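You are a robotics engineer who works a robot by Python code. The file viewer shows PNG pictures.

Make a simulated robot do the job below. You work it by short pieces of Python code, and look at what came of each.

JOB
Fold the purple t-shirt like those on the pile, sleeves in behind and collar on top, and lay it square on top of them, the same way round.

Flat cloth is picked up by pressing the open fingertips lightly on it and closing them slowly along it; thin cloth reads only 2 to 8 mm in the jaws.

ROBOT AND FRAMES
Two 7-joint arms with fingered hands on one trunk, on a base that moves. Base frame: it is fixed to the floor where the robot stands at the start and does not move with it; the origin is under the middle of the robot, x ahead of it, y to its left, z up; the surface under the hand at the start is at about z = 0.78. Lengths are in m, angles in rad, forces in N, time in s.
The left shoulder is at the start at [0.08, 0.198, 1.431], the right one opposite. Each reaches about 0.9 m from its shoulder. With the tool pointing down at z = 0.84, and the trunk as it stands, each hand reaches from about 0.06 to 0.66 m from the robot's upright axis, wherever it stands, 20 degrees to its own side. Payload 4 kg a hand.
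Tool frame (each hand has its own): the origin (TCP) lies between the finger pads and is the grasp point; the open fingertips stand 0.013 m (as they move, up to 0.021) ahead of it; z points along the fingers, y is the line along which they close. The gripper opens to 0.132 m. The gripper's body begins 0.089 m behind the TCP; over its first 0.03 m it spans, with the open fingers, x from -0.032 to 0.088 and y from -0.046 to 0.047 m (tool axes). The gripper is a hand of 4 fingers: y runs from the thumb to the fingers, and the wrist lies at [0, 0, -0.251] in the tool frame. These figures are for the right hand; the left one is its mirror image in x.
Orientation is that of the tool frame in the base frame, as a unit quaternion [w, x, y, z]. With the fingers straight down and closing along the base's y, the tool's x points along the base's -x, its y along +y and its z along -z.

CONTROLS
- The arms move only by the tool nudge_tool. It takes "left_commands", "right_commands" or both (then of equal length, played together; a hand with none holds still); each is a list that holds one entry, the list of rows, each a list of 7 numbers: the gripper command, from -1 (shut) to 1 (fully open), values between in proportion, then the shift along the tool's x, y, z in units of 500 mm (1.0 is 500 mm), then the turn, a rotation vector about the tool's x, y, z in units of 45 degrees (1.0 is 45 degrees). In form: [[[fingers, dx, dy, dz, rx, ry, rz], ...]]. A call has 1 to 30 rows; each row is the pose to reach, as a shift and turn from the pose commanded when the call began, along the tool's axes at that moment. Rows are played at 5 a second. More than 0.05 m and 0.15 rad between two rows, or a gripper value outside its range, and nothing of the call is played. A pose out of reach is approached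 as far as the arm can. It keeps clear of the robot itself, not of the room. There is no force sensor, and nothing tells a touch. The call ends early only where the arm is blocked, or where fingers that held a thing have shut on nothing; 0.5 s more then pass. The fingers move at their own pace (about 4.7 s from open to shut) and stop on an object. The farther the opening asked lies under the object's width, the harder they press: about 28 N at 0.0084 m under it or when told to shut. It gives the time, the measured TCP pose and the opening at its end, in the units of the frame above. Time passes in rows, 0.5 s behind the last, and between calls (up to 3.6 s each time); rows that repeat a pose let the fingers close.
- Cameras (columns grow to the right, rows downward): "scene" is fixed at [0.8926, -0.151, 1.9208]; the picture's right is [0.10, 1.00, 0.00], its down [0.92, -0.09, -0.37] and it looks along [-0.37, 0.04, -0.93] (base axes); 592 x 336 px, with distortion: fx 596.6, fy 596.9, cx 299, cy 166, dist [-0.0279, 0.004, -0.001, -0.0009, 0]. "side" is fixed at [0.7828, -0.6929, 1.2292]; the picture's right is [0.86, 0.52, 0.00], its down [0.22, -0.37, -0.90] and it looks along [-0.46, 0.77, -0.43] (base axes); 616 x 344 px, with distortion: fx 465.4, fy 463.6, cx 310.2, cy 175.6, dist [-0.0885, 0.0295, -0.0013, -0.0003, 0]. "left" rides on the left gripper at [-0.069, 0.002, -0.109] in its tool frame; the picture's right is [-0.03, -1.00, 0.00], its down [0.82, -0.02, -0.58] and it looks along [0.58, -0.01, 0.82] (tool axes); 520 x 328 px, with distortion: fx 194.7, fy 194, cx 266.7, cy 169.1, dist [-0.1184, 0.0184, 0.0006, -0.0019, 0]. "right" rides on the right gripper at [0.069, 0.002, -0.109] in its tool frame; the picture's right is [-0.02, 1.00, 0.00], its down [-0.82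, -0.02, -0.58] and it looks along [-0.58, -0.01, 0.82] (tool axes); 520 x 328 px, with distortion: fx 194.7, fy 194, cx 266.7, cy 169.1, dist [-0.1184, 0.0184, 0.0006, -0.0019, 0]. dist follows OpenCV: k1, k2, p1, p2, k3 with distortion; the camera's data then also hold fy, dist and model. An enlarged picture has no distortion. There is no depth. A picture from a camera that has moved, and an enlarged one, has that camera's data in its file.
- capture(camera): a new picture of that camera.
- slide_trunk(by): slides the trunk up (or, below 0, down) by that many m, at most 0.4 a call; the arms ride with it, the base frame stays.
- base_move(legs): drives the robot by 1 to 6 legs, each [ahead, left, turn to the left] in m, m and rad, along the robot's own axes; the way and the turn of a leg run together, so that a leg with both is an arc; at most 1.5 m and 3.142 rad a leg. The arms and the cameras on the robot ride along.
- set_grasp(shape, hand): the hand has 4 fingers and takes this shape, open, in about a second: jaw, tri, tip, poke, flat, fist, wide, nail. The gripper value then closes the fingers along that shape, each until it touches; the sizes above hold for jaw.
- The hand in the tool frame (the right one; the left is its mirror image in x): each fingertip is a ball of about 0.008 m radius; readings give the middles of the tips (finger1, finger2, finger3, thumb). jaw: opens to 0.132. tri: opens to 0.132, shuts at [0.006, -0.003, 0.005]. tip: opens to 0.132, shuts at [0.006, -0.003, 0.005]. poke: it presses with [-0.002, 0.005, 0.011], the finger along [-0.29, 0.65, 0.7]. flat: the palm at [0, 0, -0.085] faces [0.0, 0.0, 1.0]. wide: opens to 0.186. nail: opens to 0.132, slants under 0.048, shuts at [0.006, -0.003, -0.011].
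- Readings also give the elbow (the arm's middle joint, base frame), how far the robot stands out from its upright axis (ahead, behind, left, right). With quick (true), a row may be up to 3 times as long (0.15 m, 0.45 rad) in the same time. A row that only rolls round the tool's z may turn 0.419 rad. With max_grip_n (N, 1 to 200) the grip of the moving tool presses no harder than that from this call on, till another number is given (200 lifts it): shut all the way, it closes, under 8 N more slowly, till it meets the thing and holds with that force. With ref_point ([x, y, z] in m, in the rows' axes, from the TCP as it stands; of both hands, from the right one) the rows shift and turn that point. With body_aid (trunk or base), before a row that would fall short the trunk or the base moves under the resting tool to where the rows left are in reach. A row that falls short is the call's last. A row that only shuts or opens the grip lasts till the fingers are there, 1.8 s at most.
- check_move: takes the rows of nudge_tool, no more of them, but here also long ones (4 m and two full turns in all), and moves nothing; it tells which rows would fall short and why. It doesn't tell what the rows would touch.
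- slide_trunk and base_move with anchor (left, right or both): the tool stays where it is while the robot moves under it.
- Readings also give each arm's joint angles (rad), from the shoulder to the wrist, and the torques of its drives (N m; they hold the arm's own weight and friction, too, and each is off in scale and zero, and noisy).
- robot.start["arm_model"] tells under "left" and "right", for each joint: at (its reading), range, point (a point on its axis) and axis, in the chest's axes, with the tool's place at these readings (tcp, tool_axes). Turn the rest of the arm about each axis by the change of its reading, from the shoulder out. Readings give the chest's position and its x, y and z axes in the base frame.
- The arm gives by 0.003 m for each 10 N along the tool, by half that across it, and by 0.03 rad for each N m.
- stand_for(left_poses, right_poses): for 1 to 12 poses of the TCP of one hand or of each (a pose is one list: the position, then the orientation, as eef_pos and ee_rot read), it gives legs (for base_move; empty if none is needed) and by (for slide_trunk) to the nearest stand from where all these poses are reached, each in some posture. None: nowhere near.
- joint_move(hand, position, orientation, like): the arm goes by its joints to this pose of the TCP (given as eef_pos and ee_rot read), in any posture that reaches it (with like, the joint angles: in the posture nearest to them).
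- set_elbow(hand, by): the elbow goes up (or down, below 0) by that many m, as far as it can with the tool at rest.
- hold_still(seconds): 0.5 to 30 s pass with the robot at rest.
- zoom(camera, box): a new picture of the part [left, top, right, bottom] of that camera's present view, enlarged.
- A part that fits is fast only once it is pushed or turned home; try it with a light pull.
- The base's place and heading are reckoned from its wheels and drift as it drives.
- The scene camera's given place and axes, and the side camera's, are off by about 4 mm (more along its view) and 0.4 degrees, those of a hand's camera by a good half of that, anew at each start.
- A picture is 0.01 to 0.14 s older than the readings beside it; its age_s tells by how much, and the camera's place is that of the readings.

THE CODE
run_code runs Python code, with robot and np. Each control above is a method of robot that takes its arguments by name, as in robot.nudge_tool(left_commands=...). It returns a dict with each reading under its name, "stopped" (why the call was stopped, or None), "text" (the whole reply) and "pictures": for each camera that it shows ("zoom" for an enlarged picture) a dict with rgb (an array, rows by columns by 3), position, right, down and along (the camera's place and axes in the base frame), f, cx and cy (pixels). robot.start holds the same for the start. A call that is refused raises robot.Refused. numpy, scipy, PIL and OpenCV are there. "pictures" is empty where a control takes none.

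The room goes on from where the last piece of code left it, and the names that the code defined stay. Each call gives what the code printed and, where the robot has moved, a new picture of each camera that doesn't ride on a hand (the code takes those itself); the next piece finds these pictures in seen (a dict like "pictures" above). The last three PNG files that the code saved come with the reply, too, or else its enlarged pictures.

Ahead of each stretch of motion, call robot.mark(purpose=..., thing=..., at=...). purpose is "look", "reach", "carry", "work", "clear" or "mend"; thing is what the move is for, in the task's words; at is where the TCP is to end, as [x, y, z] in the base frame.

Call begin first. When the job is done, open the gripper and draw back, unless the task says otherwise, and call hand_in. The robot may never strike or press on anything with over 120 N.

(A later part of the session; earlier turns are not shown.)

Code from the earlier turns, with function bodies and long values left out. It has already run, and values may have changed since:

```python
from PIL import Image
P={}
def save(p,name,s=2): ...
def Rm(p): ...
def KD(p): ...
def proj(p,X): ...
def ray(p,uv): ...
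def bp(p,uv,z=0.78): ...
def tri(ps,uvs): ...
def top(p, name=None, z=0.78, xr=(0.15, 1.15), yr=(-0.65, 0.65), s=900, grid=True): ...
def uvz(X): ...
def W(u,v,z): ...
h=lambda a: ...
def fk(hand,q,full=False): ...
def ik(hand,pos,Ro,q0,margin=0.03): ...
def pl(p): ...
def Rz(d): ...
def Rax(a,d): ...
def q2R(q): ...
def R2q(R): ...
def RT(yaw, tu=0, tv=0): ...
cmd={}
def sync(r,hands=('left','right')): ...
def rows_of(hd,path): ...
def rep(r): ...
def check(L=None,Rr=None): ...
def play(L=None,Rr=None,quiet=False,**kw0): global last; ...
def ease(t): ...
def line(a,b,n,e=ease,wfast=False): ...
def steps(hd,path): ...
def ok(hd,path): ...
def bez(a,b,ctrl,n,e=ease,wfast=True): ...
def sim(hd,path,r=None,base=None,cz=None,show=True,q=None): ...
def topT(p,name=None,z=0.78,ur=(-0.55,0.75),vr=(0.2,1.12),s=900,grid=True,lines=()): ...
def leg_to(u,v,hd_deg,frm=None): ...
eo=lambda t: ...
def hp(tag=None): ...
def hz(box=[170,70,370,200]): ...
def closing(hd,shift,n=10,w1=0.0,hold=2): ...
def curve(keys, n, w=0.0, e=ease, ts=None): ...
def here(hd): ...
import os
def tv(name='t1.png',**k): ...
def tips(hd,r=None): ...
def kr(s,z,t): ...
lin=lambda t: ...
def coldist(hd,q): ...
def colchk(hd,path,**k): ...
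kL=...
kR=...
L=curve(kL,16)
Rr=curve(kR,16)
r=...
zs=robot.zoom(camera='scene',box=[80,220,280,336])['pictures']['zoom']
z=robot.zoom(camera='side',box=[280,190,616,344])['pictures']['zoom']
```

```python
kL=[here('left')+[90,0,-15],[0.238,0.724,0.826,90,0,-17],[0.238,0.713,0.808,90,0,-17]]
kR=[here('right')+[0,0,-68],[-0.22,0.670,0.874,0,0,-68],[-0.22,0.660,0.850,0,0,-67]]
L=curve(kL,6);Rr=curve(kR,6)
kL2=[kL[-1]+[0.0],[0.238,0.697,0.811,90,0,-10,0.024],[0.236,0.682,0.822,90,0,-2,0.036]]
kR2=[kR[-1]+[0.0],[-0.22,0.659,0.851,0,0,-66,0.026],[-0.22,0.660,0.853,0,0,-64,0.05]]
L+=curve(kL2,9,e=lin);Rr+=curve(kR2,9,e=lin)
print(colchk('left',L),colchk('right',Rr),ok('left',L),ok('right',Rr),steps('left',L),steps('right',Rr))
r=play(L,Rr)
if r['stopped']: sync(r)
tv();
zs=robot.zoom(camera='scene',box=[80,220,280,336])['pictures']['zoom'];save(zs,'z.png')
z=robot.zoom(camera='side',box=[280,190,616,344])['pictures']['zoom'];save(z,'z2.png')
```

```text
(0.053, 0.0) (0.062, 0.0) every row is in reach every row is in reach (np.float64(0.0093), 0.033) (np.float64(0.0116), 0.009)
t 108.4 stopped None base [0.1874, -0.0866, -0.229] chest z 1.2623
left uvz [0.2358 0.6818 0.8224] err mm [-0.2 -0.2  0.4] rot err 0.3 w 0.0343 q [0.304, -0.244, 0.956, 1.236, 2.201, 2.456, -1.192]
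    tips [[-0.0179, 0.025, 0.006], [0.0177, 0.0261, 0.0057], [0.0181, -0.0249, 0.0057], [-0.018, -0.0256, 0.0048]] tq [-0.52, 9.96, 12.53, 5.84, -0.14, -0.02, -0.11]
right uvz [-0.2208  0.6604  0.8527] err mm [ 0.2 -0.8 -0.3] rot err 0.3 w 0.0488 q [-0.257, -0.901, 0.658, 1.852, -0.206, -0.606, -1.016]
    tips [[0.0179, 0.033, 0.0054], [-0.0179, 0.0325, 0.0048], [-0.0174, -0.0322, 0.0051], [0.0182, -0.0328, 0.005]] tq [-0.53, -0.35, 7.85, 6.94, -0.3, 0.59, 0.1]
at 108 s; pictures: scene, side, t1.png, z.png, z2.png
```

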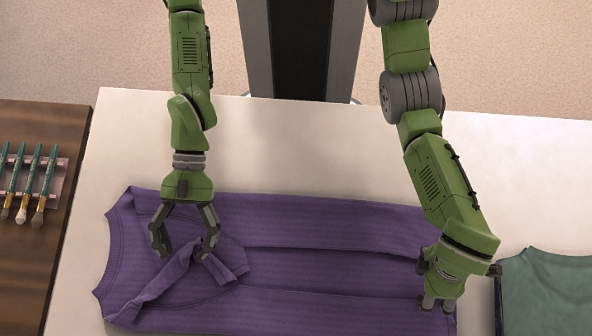

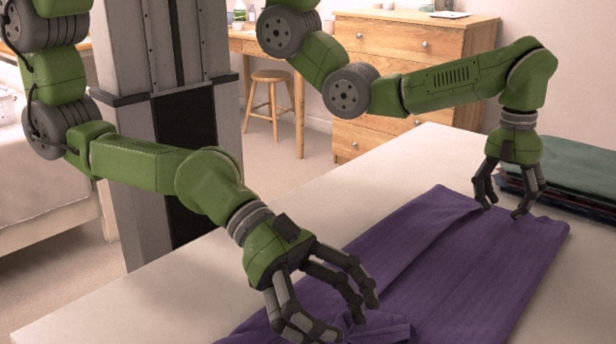

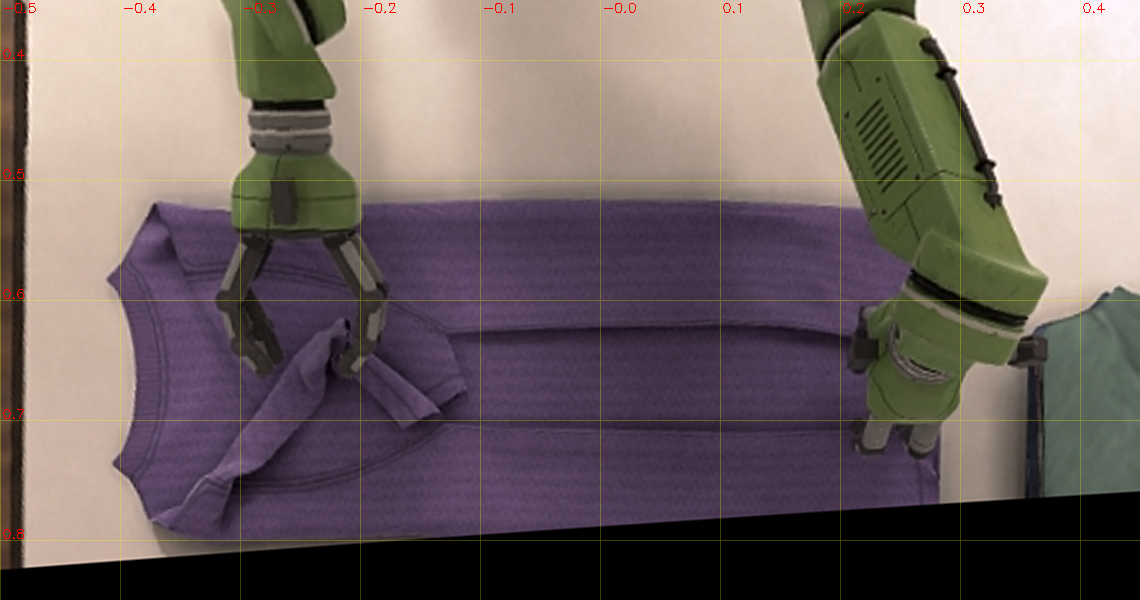

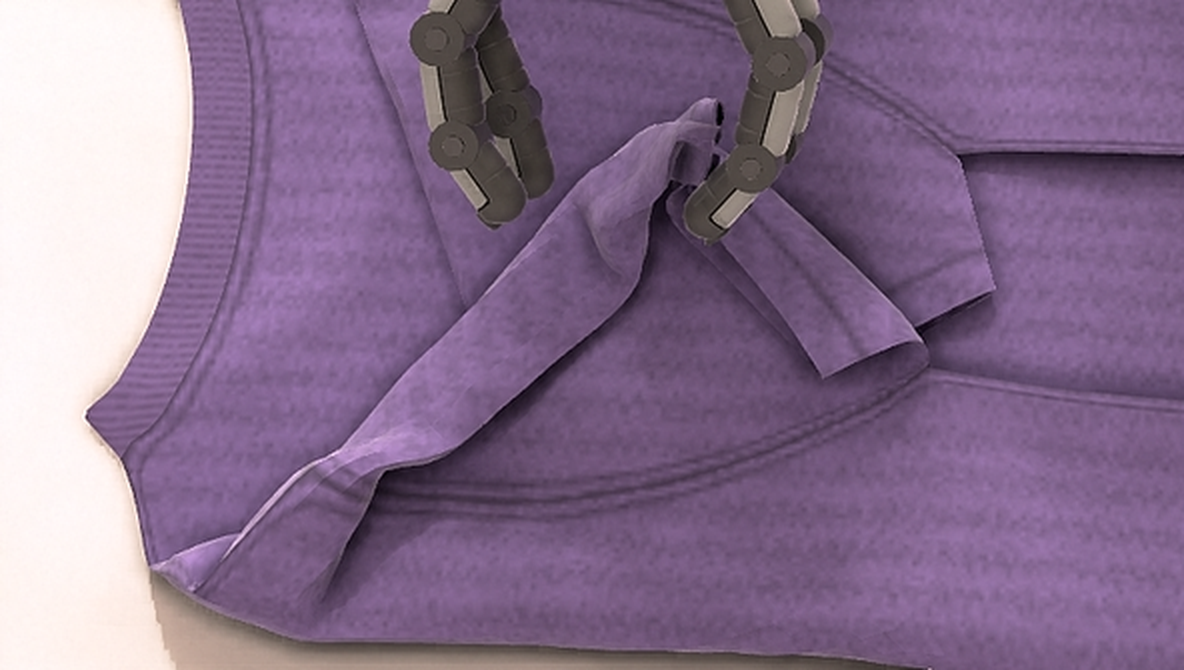

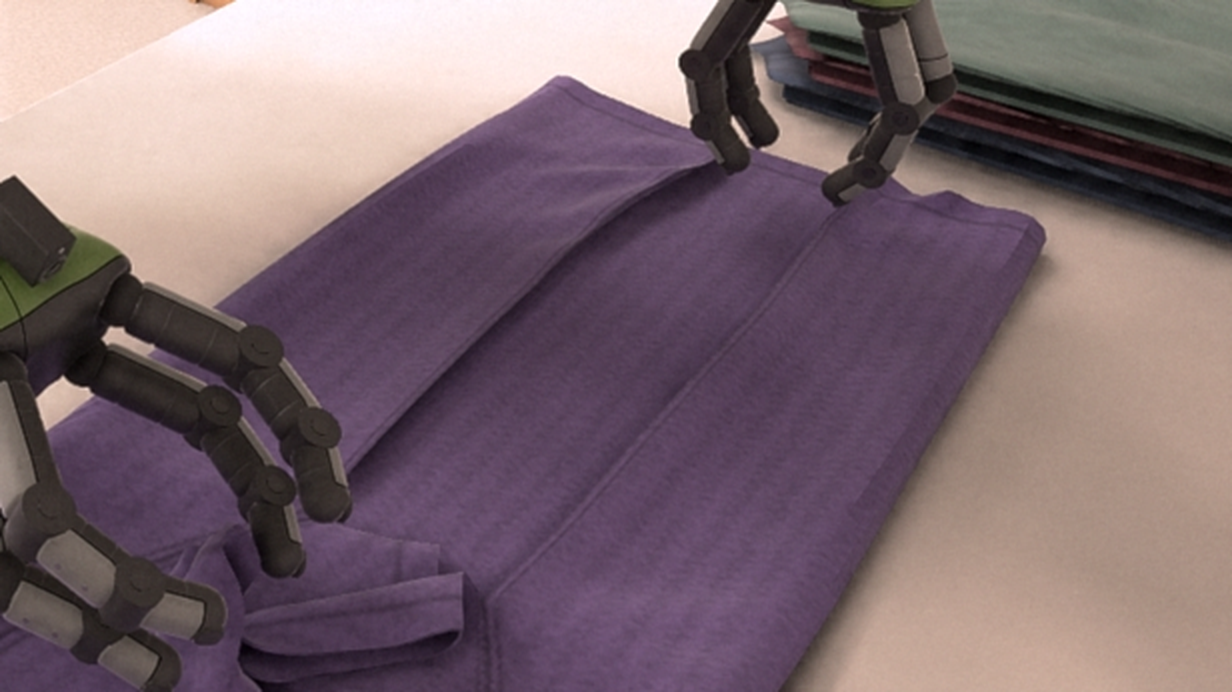

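```python
robot.mark(purpose='work',thing='smooth out the far sleeve of the purple t-shirt',at=W(-0.23,0.635,0.83).round(3).tolist())
kR=[here('right')+[0,0,-64,0.05],[-0.216,0.695,0.866,0,0,-42,0.034],[-0.213,0.718,0.846,0,0,-16,0.02],[-0.212,0.722,0.8085,0,0,0,0.014]]
Rr=curve(kR,14)
kR2=[kR[-1],[-0.215,0.705,0.8075,0,0,0,0.055],[-0.221,0.680,0.8075,0,0,0,0.095],[-0.228,0.655,0.809,0,0,0,0.125],[-0.232,0.632,0.835,0,0,0,0.13]]
Rr2=curve(kR2,24,e=lin,ts=[0,0.3,0.6,0.84,1])
kL=[here('left')+[90,0,-2],[0.21,0.71,0.865,72,0,0],[0.15,0.76,0.885,48,0,0],[0.09,0.79,0.885,24,0,0]]
L=curve(kL,14,w=0.04)
print(colchk('left',L),colchk('right',Rr+Rr2),ok('left',L),ok('right',Rr),steps('left',L),steps('right',Rr+Rr2))
r=play(L,Rr,quiet=True)
if not r['stopped']: r=play(None,Rr2)
if r['stopped']: sync(r)
tv();hp('11');os.remove('left.png')
zs=robot.zoom(camera='scene',box=[80,220,280,336])['pictures']['zoom'];save(zs,'z.png')
```

```text
(0.056, 0.0) (0.031, 0.0) every row is in reach every row is in reach (np.float64(0.0237), 0.117) (np.float64(0.0115), 0.131)
t 116.9 stopped None base [0.1874, -0.0866, -0.229] chest z 1.2592
left uvz [0.0894 0.7902 0.8853] err mm [ 0.1 -0.6  0.3] rot err 0.4 w 0.0386 q [-0.044, 0.18, 1.044, 0.684, 2.192, 2.449, -1.991]
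    tips [[-0.0175, 0.0282, 0.0065], [0.0174, 0.0277, 0.0062], [0.0178, -0.0284, 0.0059], [-0.0179, -0.0278, 0.0046]] tq [-0.48, 15.55, 13.47, 6.18, -0.1, -0.12, -0.06]
right uvz [-0.233   0.6322  0.8352] err mm [ 0.  -1.1  0.2] rot err 0.1 w 0.1303 q [-0.119, -0.56, 1.414, 1.011, 0.887, -2.367, -0.623]
    tips [[0.0178, 0.0735, 0.0056], [-0.018, 0.0719, 0.0058], [-0.0184, -0.0729, 0.005], [0.0186, -0.0724, 0.0042]] tq [-0.61, 7.51, 13.25, 5.65, 0.03, -0.21, 0.1]
at 117 s; pictures: scene, side, t1.png, right.png, z.png
```

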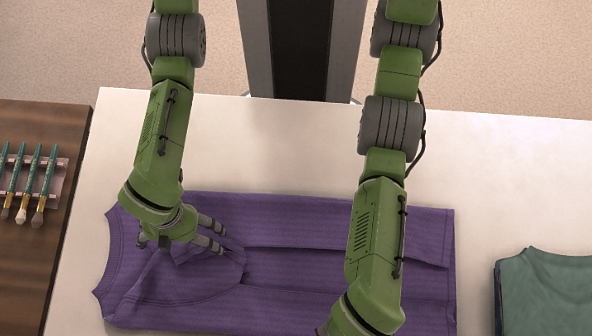

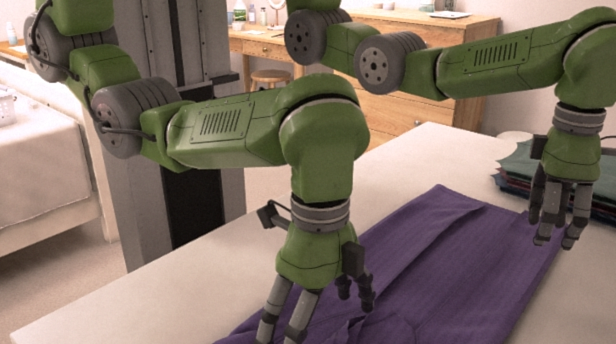

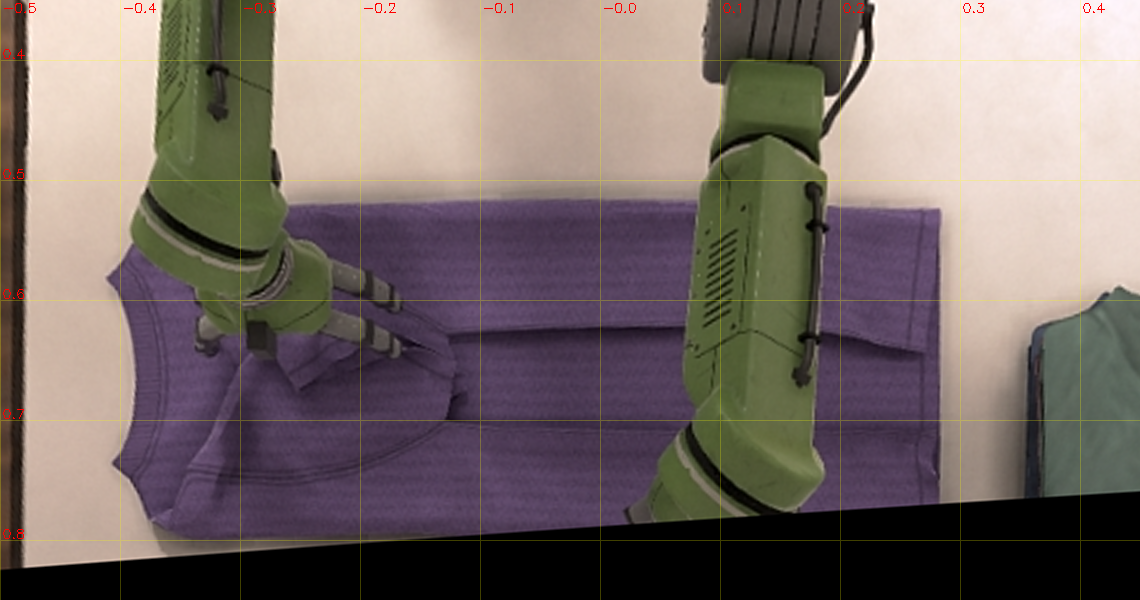

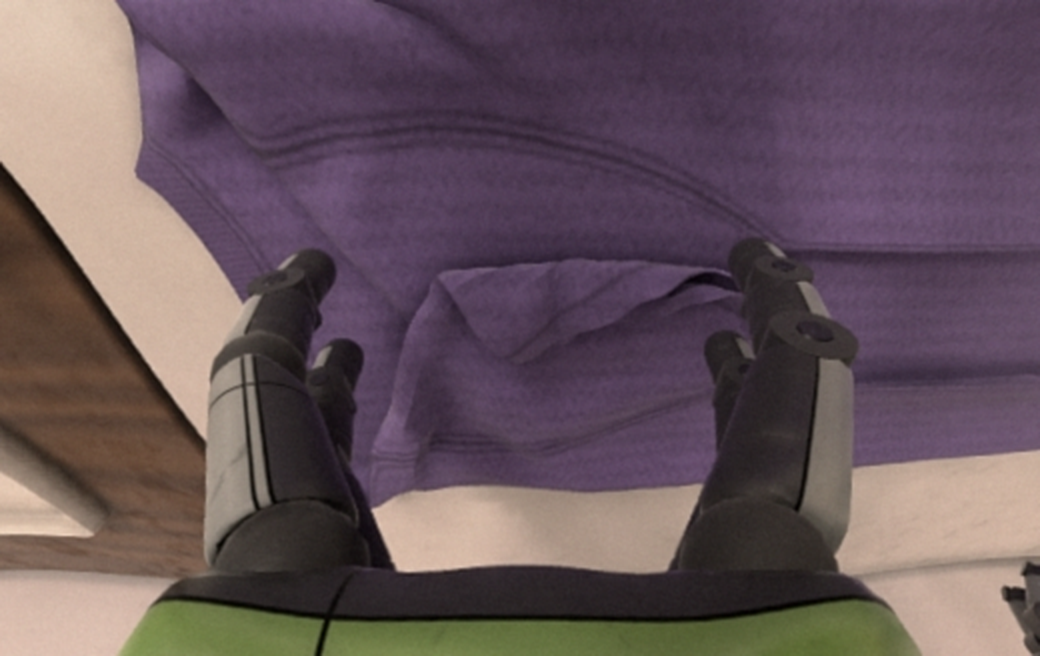

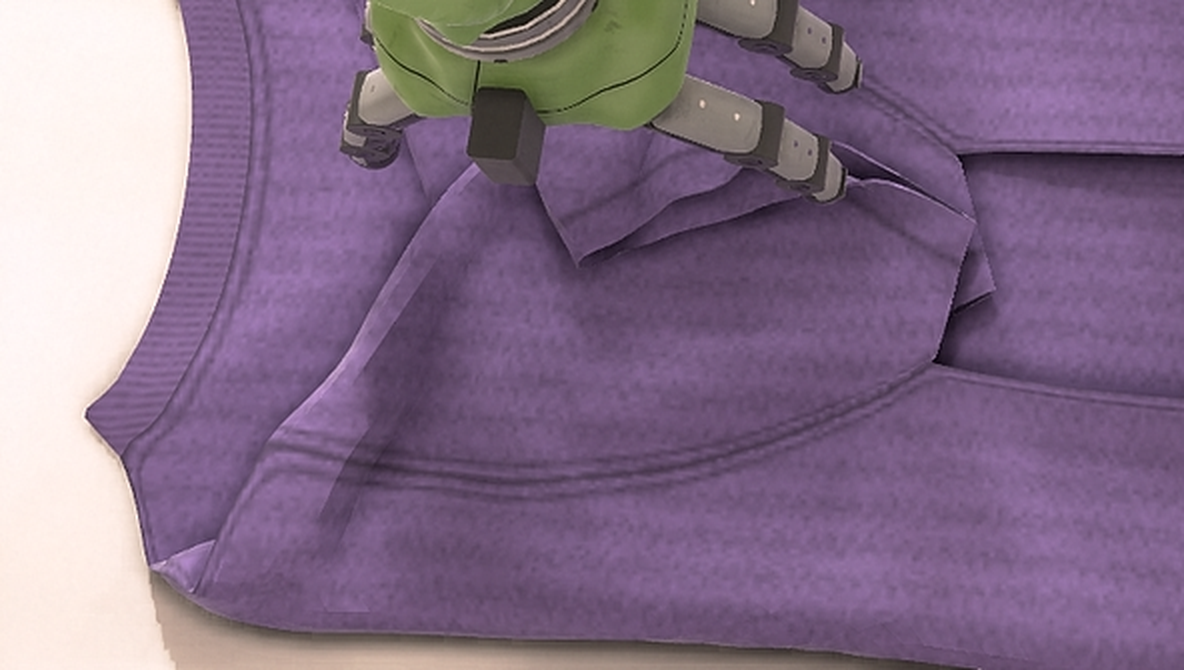

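```python
robot.mark(purpose='reach',thing='both shoulders of the purple t-shirt',at=W(-0.352,0.548,0.80).round(3).tolist())
lg=leg_to(-0.05,0.228,-27);print(lg)
r=robot.base_move(legs=[lg]);last=r;sync(r);rep(r);print(uvz(np.r_[r['robot x, y, heading'][:2],0]))
pR=(W(-0.352,0.546,0.835),RT(0),0.036);pL=(W(-0.35,0.765,0.84),RT(0),0.036)
Rr=line(cmd['right'],pR,17,wfast=False);L=line(cmd['left'],pL,17,wfast=True)
print(colchk('left',L),colchk('right',Rr),steps('left',L),steps('right',Rr));check(L,Rr)
```

```text
[0.026866591809079, 0.011645948718873023, -0.40979050622992463]
t 118.8 stopped None base [0.2116, -0.086, -0.636] chest z 1.2591
left uvz [-0.1528  0.8271  0.8849] err mm [0. 0. 0.] rot err 0.0 w 0.0386 q [-0.044, 0.182, 1.042, 0.684, 2.192, 2.447, -1.991]
    tips [[-0.0175, 0.0282, 0.0065], [0.0174, 0.0277, 0.0062], [0.0178, -0.0284, 0.0059], [-0.0179, -0.0278, 0.0046]] tq [-0.56, 14.92, 14.06, 5.99, -0.12, -0.05, -0.07]
right uvz [-0.3859  0.5542  0.8348] err mm [0. 0. 0.] rot err 0.0 w 0.1303 q [-0.119, -0.557, 1.414, 1.005, 0.888, -2.368, -0.621]
    tips [[0.0174, 0.0728, 0.006], [-0.018, 0.0719, 0.0058], [-0.0184, -0.0729, 0.005], [0.0186, -0.0724, 0.0042]] tq [-0.57, 7.35, 13.18, 5.76, -0.05, -0.18, 0.09]
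[[-0.0495  0.223   0.    ]]
(0.116, 0.0) (0.034, 0.0) (np.float64(0.0155), 0.001) (np.float64(0.0026), 0.03)
every row is in reach
left fingertips at the last pose, as now bent (base frame): [[0.718, -0.448, 0.835], [0.683, -0.442, 0.835], [0.673, -0.497, 0.835], [0.709, -0.503, 0.836]]
right fingertips at the last pose, as now bent (base frame): [[0.474, -0.363, 0.829], [0.509, -0.369, 0.831], [0.485, -0.513, 0.831], [0.448, -0.507, 0.83]]
at 119 s; pictures: scene, side
```

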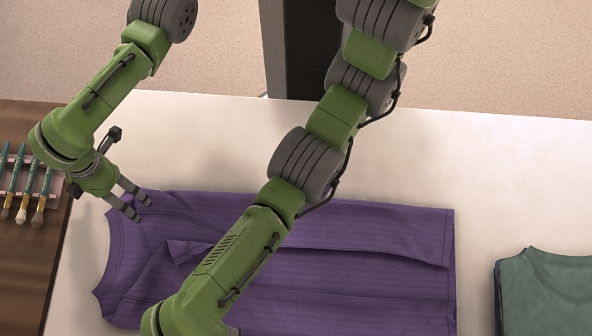

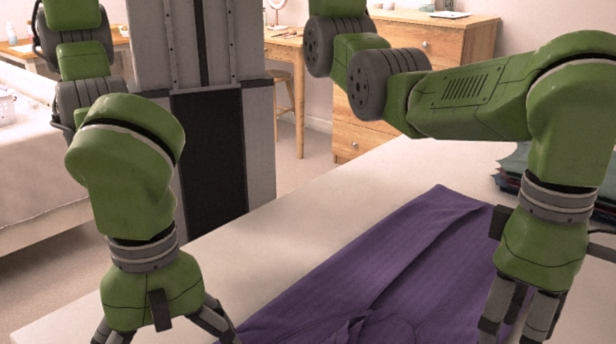

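```python
r=play(L,Rr)
if r['stopped']: sync(r)
hp('12')
a=topT(P['right12'],None,z=0.785,vr=(0.47,0.67),ur=(-0.46,-0.24),s=2600);b=topT(P['left12'],None,z=0.785,vr=(0.65,0.85),ur=(-0.46,-0.24),s=2600)
Image.fromarray(np.hstack([a[:520],b[:520]])).save('t2.png')
```

```text
t 122.7 stopped None base [0.2117, -0.0861, -0.635] chest z 1.2591
left uvz [-0.3501  0.7643  0.8406] err mm [-0.7 -0.   0.6] rot err 0.1 w 0.036 q [-0.4, 0.665, 0.473, 0.565, 2.424, 2.1, -1.422]
    tips [[-0.0181, 0.0251, 0.0044], [0.0182, 0.0261, 0.0044], [0.018, -0.0247, 0.0055], [-0.0174, -0.0258, 0.0046]] tq [-0.84, 19.59, 13.76, 6.41, -0.02, -0.1, -0.04]
right uvz [-0.3523  0.5457  0.8347] err mm [-0.4 -0.3 -0.3] rot err 0.3 w 0.032 q [-0.202, -0.623, 1.395, 1.114, 0.918, -2.409, -0.913]
    tips [[0.0178, 0.02, 0.003], [-0.0176, 0.0188, 0.0033], [-0.0181, -0.0183, 0.0034], [0.0179, -0.0198, 0.0036]] tq [-0.29, 6.41, 12.98, 5.52, 0.02, -0.17, 0.1]
at 123 s; pictures: scene, side, left.png, right.png, t2.png
```

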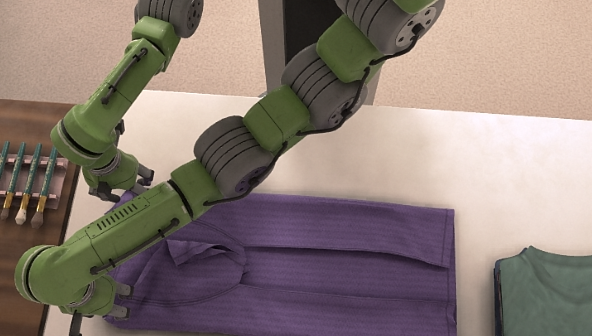

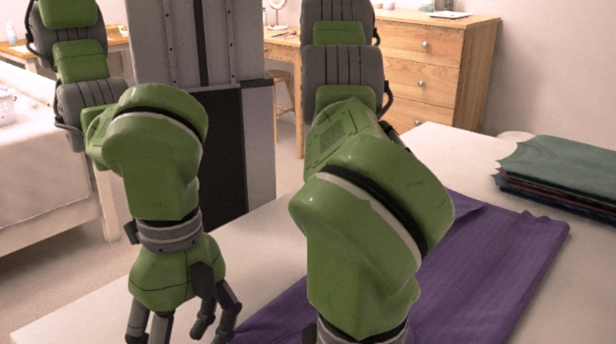

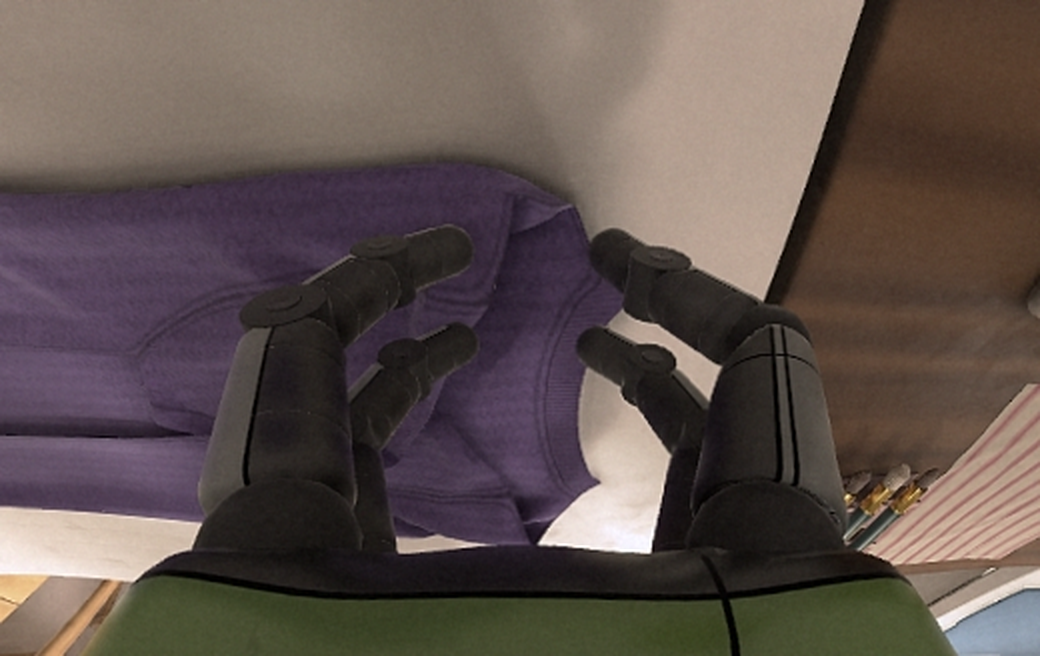

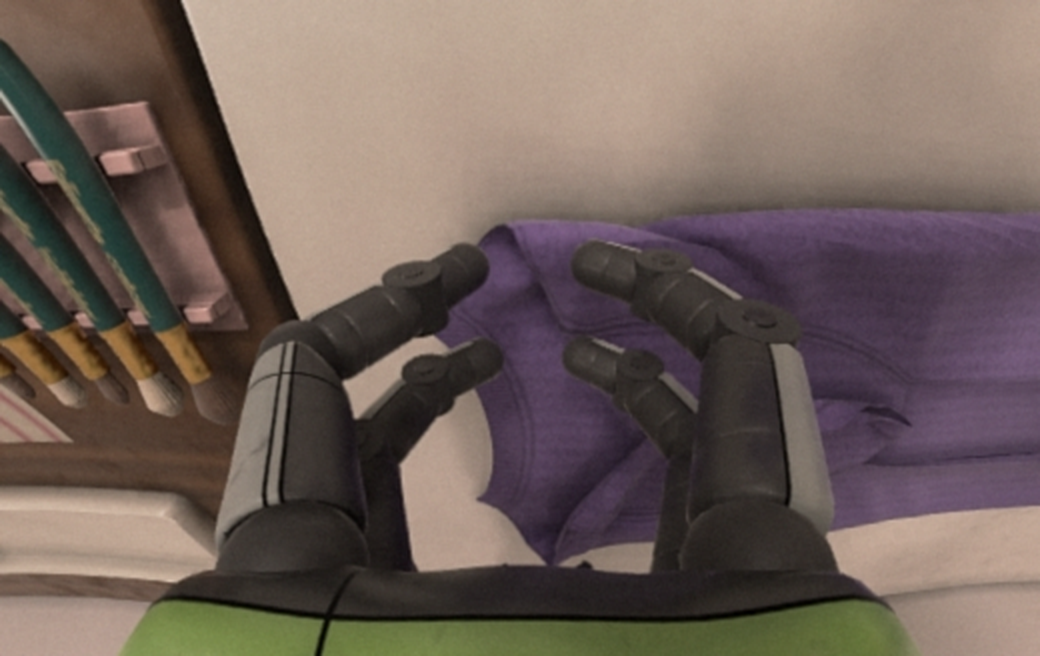

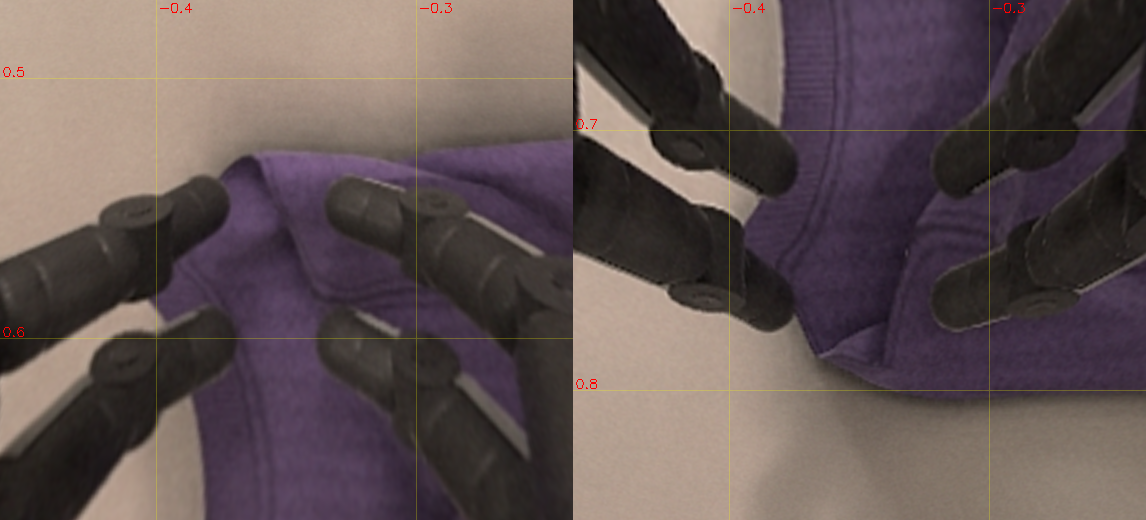

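```python
gR=(W(-0.348,0.560,0.7955),RT(-12,-4,0),0.04);gL=(W(-0.344,0.756,0.7955),RT(12,-4,0),0.04)
Rr=line(cmd['right'],gR,7,e=eo,wfast=True);L=line(cmd['left'],gL,7,e=eo,wfast=True)
print(colchk('left',L),colchk('right',Rr),ok('left',L),ok('right',Rr))
r=play(L,Rr)
if r['stopped']: sync(r)
hz([150,50,390,210])
```

```text
(0.163, 0.0) (0.041, 0.0) every row is in reach every row is in reach
t 124.7 stopped None base [0.2117, -0.0861, -0.636] chest z 1.2593
left uvz [-0.345   0.7557  0.7975] err mm [-0.4 -0.9  2. ] rot err 0.3 w 0.0399 q [-0.422, 0.754, 0.298, 0.52, 2.445, 1.99, -1.129]
    tips [[-0.0175, 0.0286, 0.0053], [0.0183, 0.028, 0.0058], [0.0187, -0.0289, 0.0055], [-0.0182, -0.0284, 0.0049]] tq [-0.54, 16.68, 11.96, 4.86, -0.38, -0.21, -0.04]
right uvz [-0.3484  0.5594  0.7976] err mm [-0.6 -0.3  2.1] rot err 0.1 w 0.0396 q [-0.178, -0.532, 1.3, 1.019, 0.887, -2.265, -0.815]
    tips [[0.0184, 0.027, 0.0043], [-0.0185, 0.0279, 0.0048], [-0.0183, -0.027, 0.0053], [0.0183, -0.027, 0.0053]] tq [-0.53, 5.99, 10.55, 4.43, -0.01, 0.12, 0.05]
at 125 s; pictures: scene, side, hz.png
```

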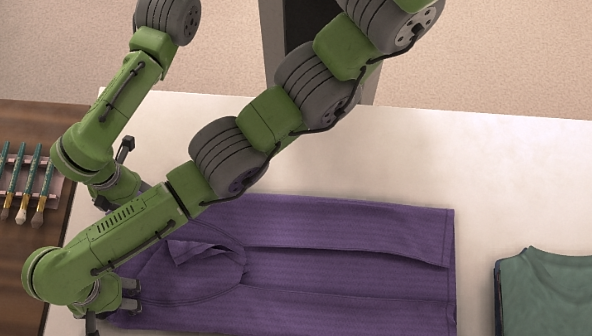

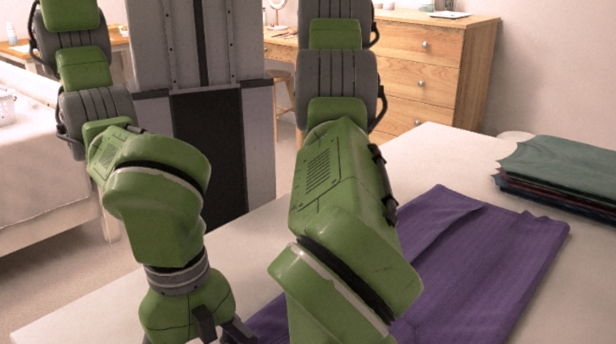

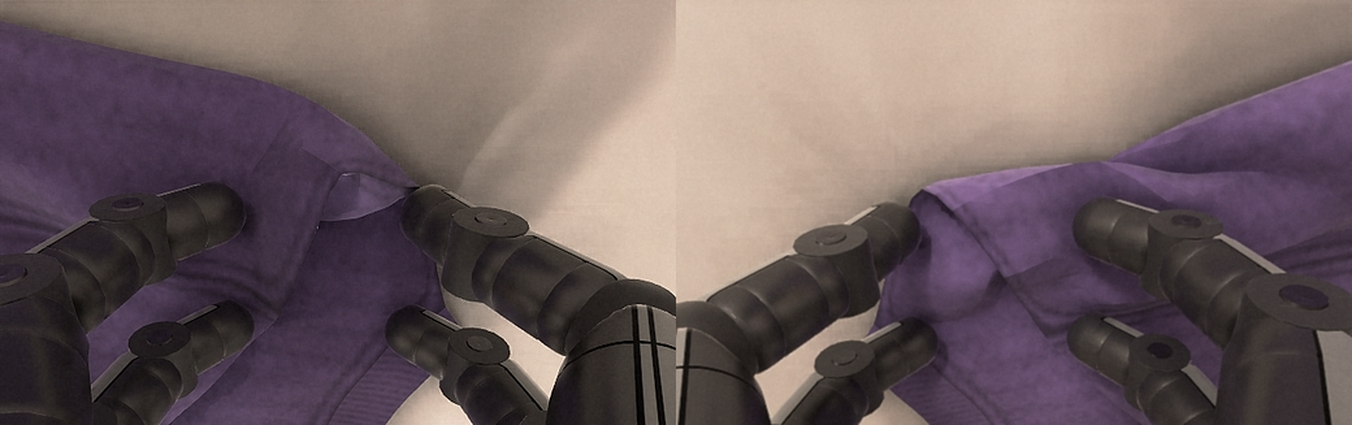

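```python
r=play(closing('left',W(0.978,-0.208,0)*0.018,n=10,hold=1),closing('right',W(0.978,0.208,0)*0.018,n=10,hold=1))
robot.mark(purpose='work',thing='fold the purple t-shirt in half, collar end over the hem',at=W(0.25,0.56,0.825).round(3).tolist())
kL=[here('left')+[12,-4,0],list(np.array(here('left'))+[0.010,0,0.045])+[9,0,0]]
kR=[here('right')+[-12,-4,0],list(np.array(here('right'))+[0.010,0,0.045])+[-9,0,0]]
r=play(curve(kL,3),curve(kR,3))
if r['stopped']: sync(r)
hz([120,20,420,230])
```

```text
t 127.3 stopped None base [0.2117, -0.0861, -0.635] chest z 1.2592
left uvz [-0.3276  0.7519  0.7966] err mm [-0.6 -1.1  1.1] rot err 0.2 w 0.0116 q [-0.41, 0.623, 0.41, 0.592, 2.398, 2.068, -1.187]
    tips [[-0.0182, 0.0077, 0.0021], [0.0175, 0.0046, 0.0005], [0.0184, -0.0049, 0.0012], [-0.0174, -0.0088, 0.0028]] tq [-0.71, 17.87, 12.59, 5.34, -0.12, 0.1, -0.08]
right uvz [-0.3305  0.5636  0.7963] err mm [-0.1 -0.1  0.8] rot err 0.1 w 0.0109 q [-0.229, -0.539, 1.306, 1.016, 0.878, -2.253, -0.773]
    tips [[0.0186, 0.0068, 0.0019], [-0.0178, 0.008, 0.002], [-0.0177, -0.0078, 0.0023], [0.0184, -0.0085, 0.0026]] tq [-0.48, 6.47, 11.82, 5.17, 0.23, -0.06, 0.06]
t 128.5 stopped None base [0.2117, -0.086, -0.635] chest z 1.2591
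left uvz [-0.3165  0.7519  0.8411] err mm [-0.4 -0.1  0.6] rot err 0.3 w 0.0112 q [-0.375, 0.456, 0.634, 0.702, 2.344, 2.239, -1.375]
    tips [[-0.0175, 0.0073, 0.0026], [0.0175, 0.0046, 0.0005], [0.0184, -0.0049, 0.0012], [-0.0177, -0.0103, 0.0029]] tq [-0.65, 17.67, 13.81, 6.03, -0.23, -0.03, -0.08]
right uvz [-0.32    0.5639  0.8405] err mm [0.2 0.3 0. ] rot err 0.4 w 0.0109 q [-0.302, -0.606, 1.447, 1.033, 0.897, -2.379, -0.675]
    tips [[0.0177, 0.0057, 0.0023], [-0.0179, 0.0063, 0.0021], [-0.0177, -0.0078, 0.0023], [0.018, -0.0093, 0.0032]] tq [-0.11, 7.15, 13.03, 5.54, 0.05, -0.22, 0.11]
at 129 s; pictures: scene, side, hz.png
```

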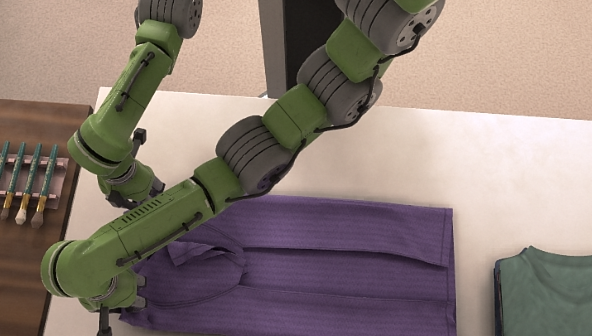

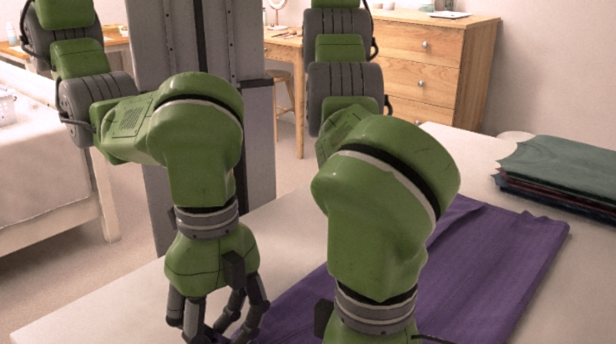

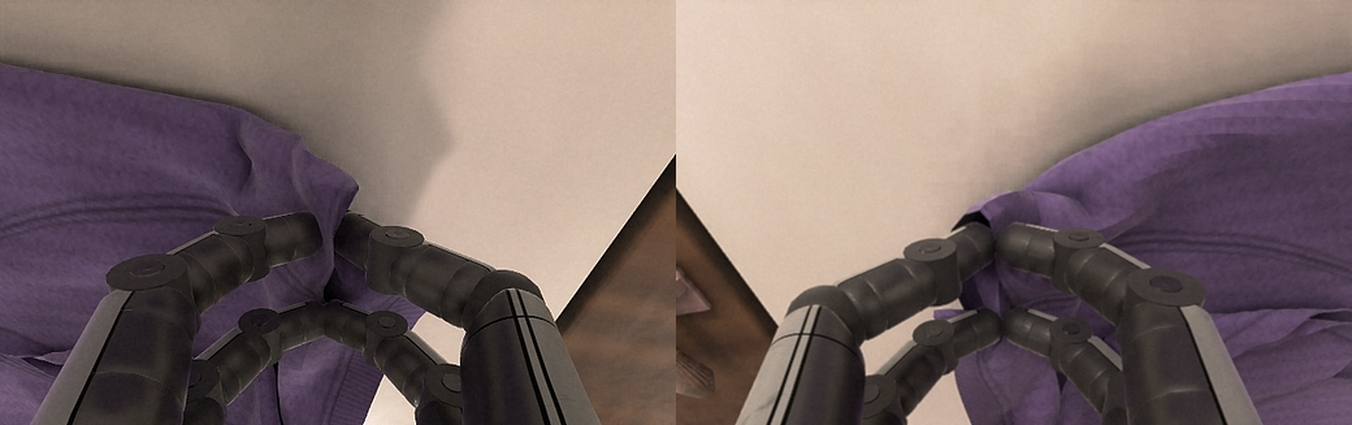

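```python
def segd(a,b,c,d):
    s=np.linspace(0,1,25)[:,None];A=a+(b-a)*s;B=c+(d-c)*s
    return np.linalg.norm(A[:,None]-B[None],axis=2).min()
def armchk(L,Rr,**k):
    oL=sim('left',L,show=False,**k);oR=sim('right',Rr,show=False,**k);m=9
    for (ql,el,pl_),(qr,er,pr),l,r_ in zip(oL,oR,L,Rr):
        sl=[(pl_[2],pl_[3]),(pl_[3],pl_[5]),(pl_[5],l[0])];sr=[(pr[2],pr[3]),(pr[3],pr[5]),(pr[5],r_[0])]
        m=min(m,min(segd(*a,*b) for a in sl for b in sr))
    return dict(arm=round(float(m),3),colL=round(float(min(coldist('left',q) for q,_,_ in oL)),3),colR=round(float(min(coldist('right',q) for q,_,_ in oR)),3),err=round(float(max(e for _,e,_ in oL+oR)),4),qL=oL[-1][0].round(2),qR=oR[-1][0].round(2))
kL=[here('left')+[9,0,0],[-0.272,0.753,0.892,5,6,-1],[-0.215,0.753,0.925,0,13,-3]]
kR=[here('right')+[-9,0,0],[-0.274,0.562,0.892,-5,3,-6],[-0.216,0.562,0.925,0,7,-12]]
L=curve(kL,9);Rr=curve(kR,9)
c_=armchk(L,Rr);print(c_,steps('left',L),steps('right',Rr));t=robot.check_move(left_commands=[rows_of('left',L)],right_commands=[rows_of('right',Rr)])['text'];print(t)
if t.startswith('every') and c_['arm']>0.13:
    r=play(L,Rr,quiet=True)
    if not r['stopped']:
        r=robot.slide_trunk(by=0.15);last=r
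    sync(r);rep(r)
    hp('13');tv();
```

```text
{'arm': 0.146, 'colL': 0.064, 'colR': 0.067, 'err': 0.0, 'qL': array([-0.15, -0.08,  1.16,  1.03,  2.32,  2.5 , -1.87]), 'qR': array([-0.71, -0.8 ,  1.61,  1.27,  0.76, -2.44, -0.46])} (np.float64(0.0179), 0.04) (np.float64(0.0182), 0.04)
every row is in reach
left fingertips at the last pose, as now bent (base frame): [[0.726, -0.334, 0.923], [0.69, -0.331, 0.923], [0.688, -0.339, 0.925], [0.723, -0.35, 0.926]]
right fingertips at the last pose, as now bent (base frame): [[0.502, -0.298, 0.919], [0.537, -0.303, 0.927], [0.534, -0.317, 0.928], [0.499, -0.313, 0.92]]
t 137.4 stopped None base [0.2117, -0.0861, -0.635] chest z 1.4063
left uvz [-0.2142  0.7529  1.0743] err mm [0. 0. 0.] rot err 0.0 w 0.0109 q [-0.15, -0.098, 1.194, 1.012, 2.328, 2.496, -1.862]
    tips [[-0.0175, 0.0073, 0.0026], [0.0175, 0.0046, 0.0005], [0.0184, -0.0049, 0.0012], [-0.0177, -0.0103, 0.0029]] tq [-0.66, 12.32, 13.77, 6.51, 0.03, 0.02, -0.14]
right uvz [-0.2158  0.5623  1.0746] err mm [0. 0. 0.] rot err 0.0 w 0.0109 q [-0.714, -0.74, 1.515, 1.356, 0.838, -2.541, -0.387]
    tips [[0.0177, 0.0057, 0.0023], [-0.0179, 0.0063, 0.0021], [-0.0177, -0.0078, 0.0023], [0.018, -0.0093, 0.0032]] tq [-0.71, 5.03, 12.85, 5.36, -0.14, -0.26, 0.08]
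at 139 s; pictures: scene, side, left.png, right.png, t1.png
```

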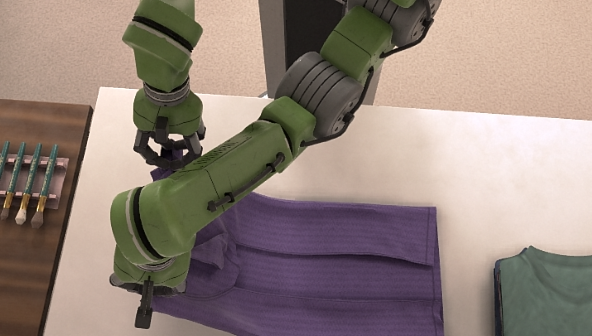

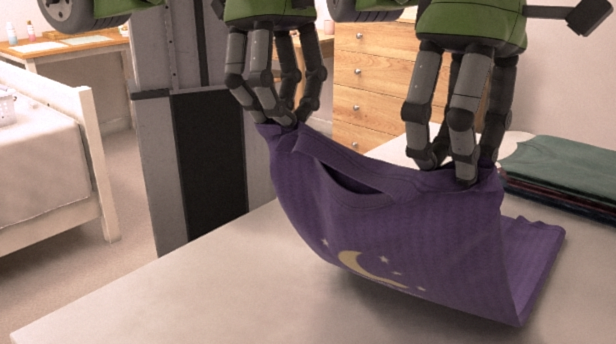

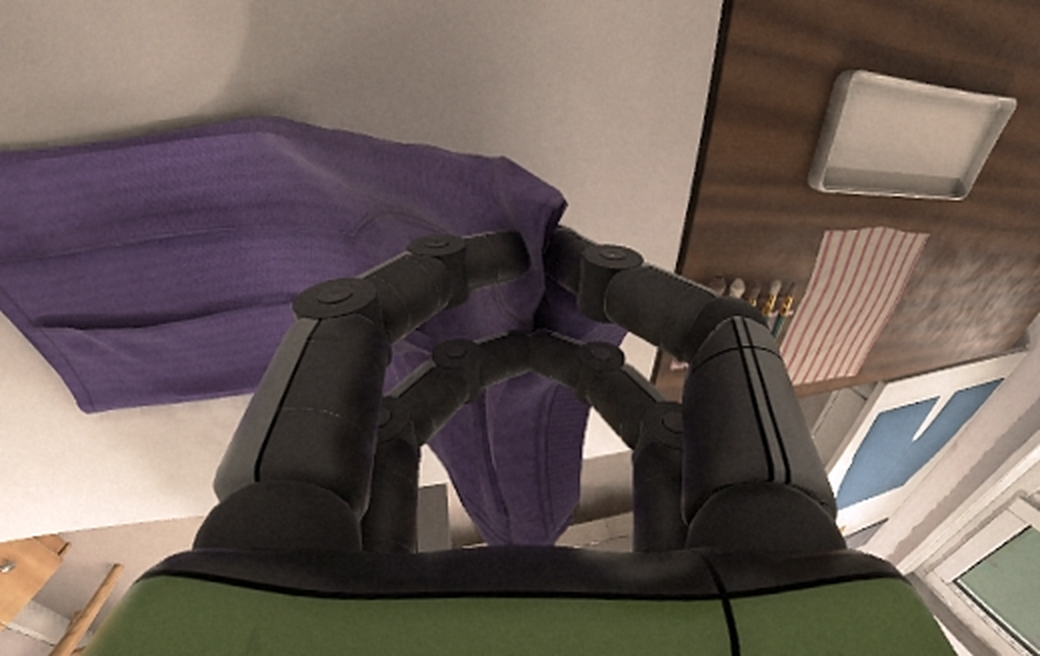

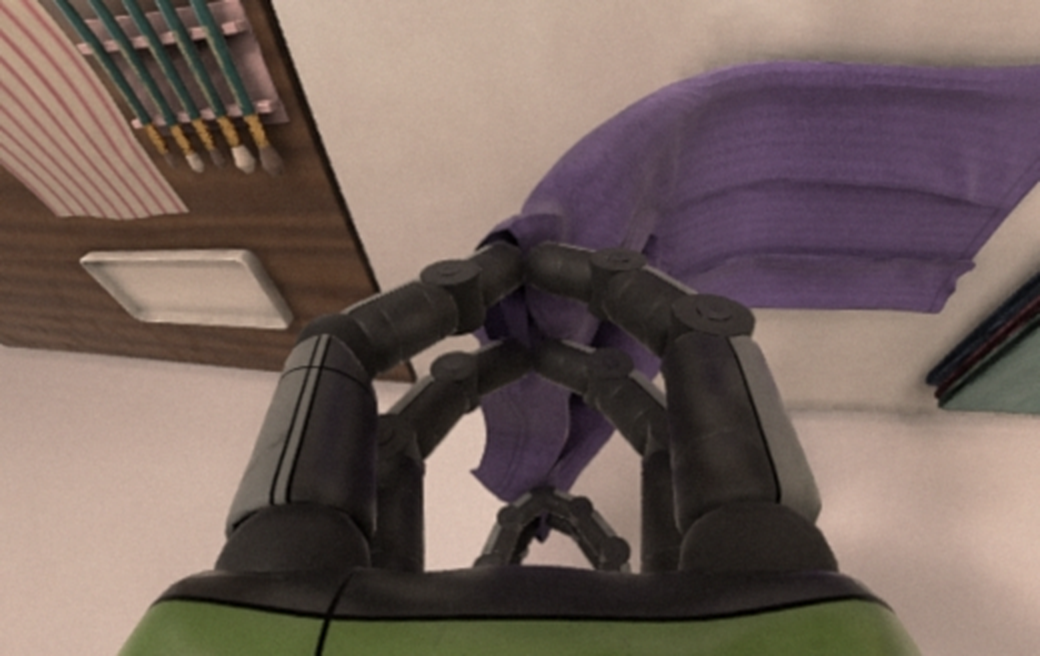

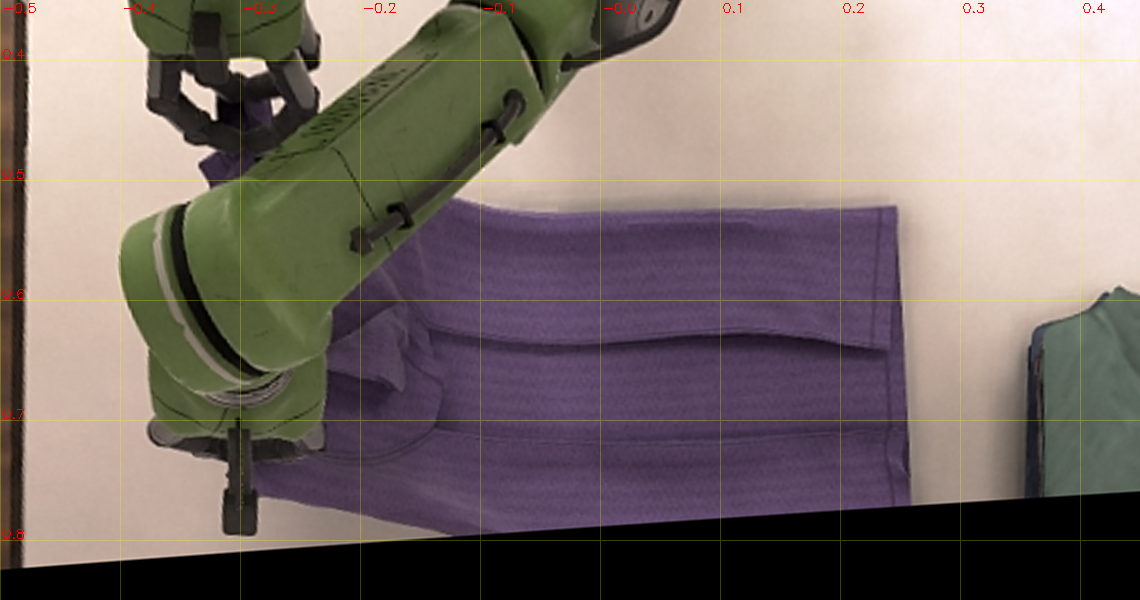

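```python
lg=leg_to(-0.05+0.24,0.226,-27);print(lg)
r=robot.base_move(legs=[lg]);last=r;sync(r);rep(r)
if not r['stopped']:
    lg=leg_to(0.475,0.238,-27);print(lg)
    r=robot.base_move(legs=[lg],anchor='both');last=r;rep(r);sync(r)
print(uvz(np.r_[r['robot x, y, heading'][:2],0]))
hp('14');tv();
```

```text
[-0.10577492393297694, 0.21499585597550153, -0.003790506229924606]
t 144.7 stopped None base [0.2628, 0.1501, -0.638] chest z 1.4064
left uvz [0.026  0.7575 1.0758] err mm [0. 0. 0.] rot err 0.0 w 0.0106 q [-0.15, -0.098, 1.196, 1.012, 2.327, 2.498, -1.864]
    tips [[-0.0188, 0.0056, 0.0018], [0.0175, 0.0046, 0.0005], [0.0184, -0.0049, 0.0012], [-0.0177, -0.0103, 0.0029]] tq [-0.65, 12.58, 13.26, 5.81, 0.11, -0.16, -0.03]
right uvz [0.0261 0.5667 1.0758] err mm [0. 0. 0.] rot err 0.0 w 0.0109 q [-0.716, -0.742, 1.518, 1.356, 0.84, -2.543, -0.386]
    tips [[0.0177, 0.0057, 0.0023], [-0.0179, 0.0063, 0.0021], [-0.0177, -0.0078, 0.0023], [0.018, -0.0093, 0.0032]] tq [-0.01, 5.7, 12.41, 5.36, -0.15, -0.13, 0.01]
[-0.12497257816101456, 0.2541364600268831, -0.0007905062299246035]
t 151.3 stopped None base [0.3124, 0.4353, -0.644] chest z 1.4032
left uvz [0.024  0.7549 1.0746] err mm [-2.9 -1.5 -1.2] rot err 0.4 w 0.0106 q [-0.525, 1.208, 0.091, 0.351, 2.698, 1.716, -1.107]
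    tips [[-0.0188, 0.0056, 0.0018], [0.0175, 0.0046, 0.0005], [0.0184, -0.0049, 0.0012], [-0.0177, -0.0103, 0.0029]] tq [-0.68, 22.26, 14.63, 6.85, -0.14, -0.15, -0.1]
right uvz [0.0262 0.5639 1.0751] err mm [-2.7  0.6 -0.7] rot err 0.3 w 0.0106 q [0.145, -0.414, 1.339, 1.25, 1.016, -2.506, -1.18]
    tips [[0.0177, 0.0057, 0.0023], [-0.0179, 0.0063, 0.0021], [-0.0177, -0.0078, 0.0023], [0.018, -0.0093, 0.0032]] tq [-0.34, 8.0, 13.37, 5.63, -0.03, -0.05, 0.07]
[[0.4813 0.2354 0.    ]]
at 153 s; pictures: scene, side, left.png, right.png, t1.png
```

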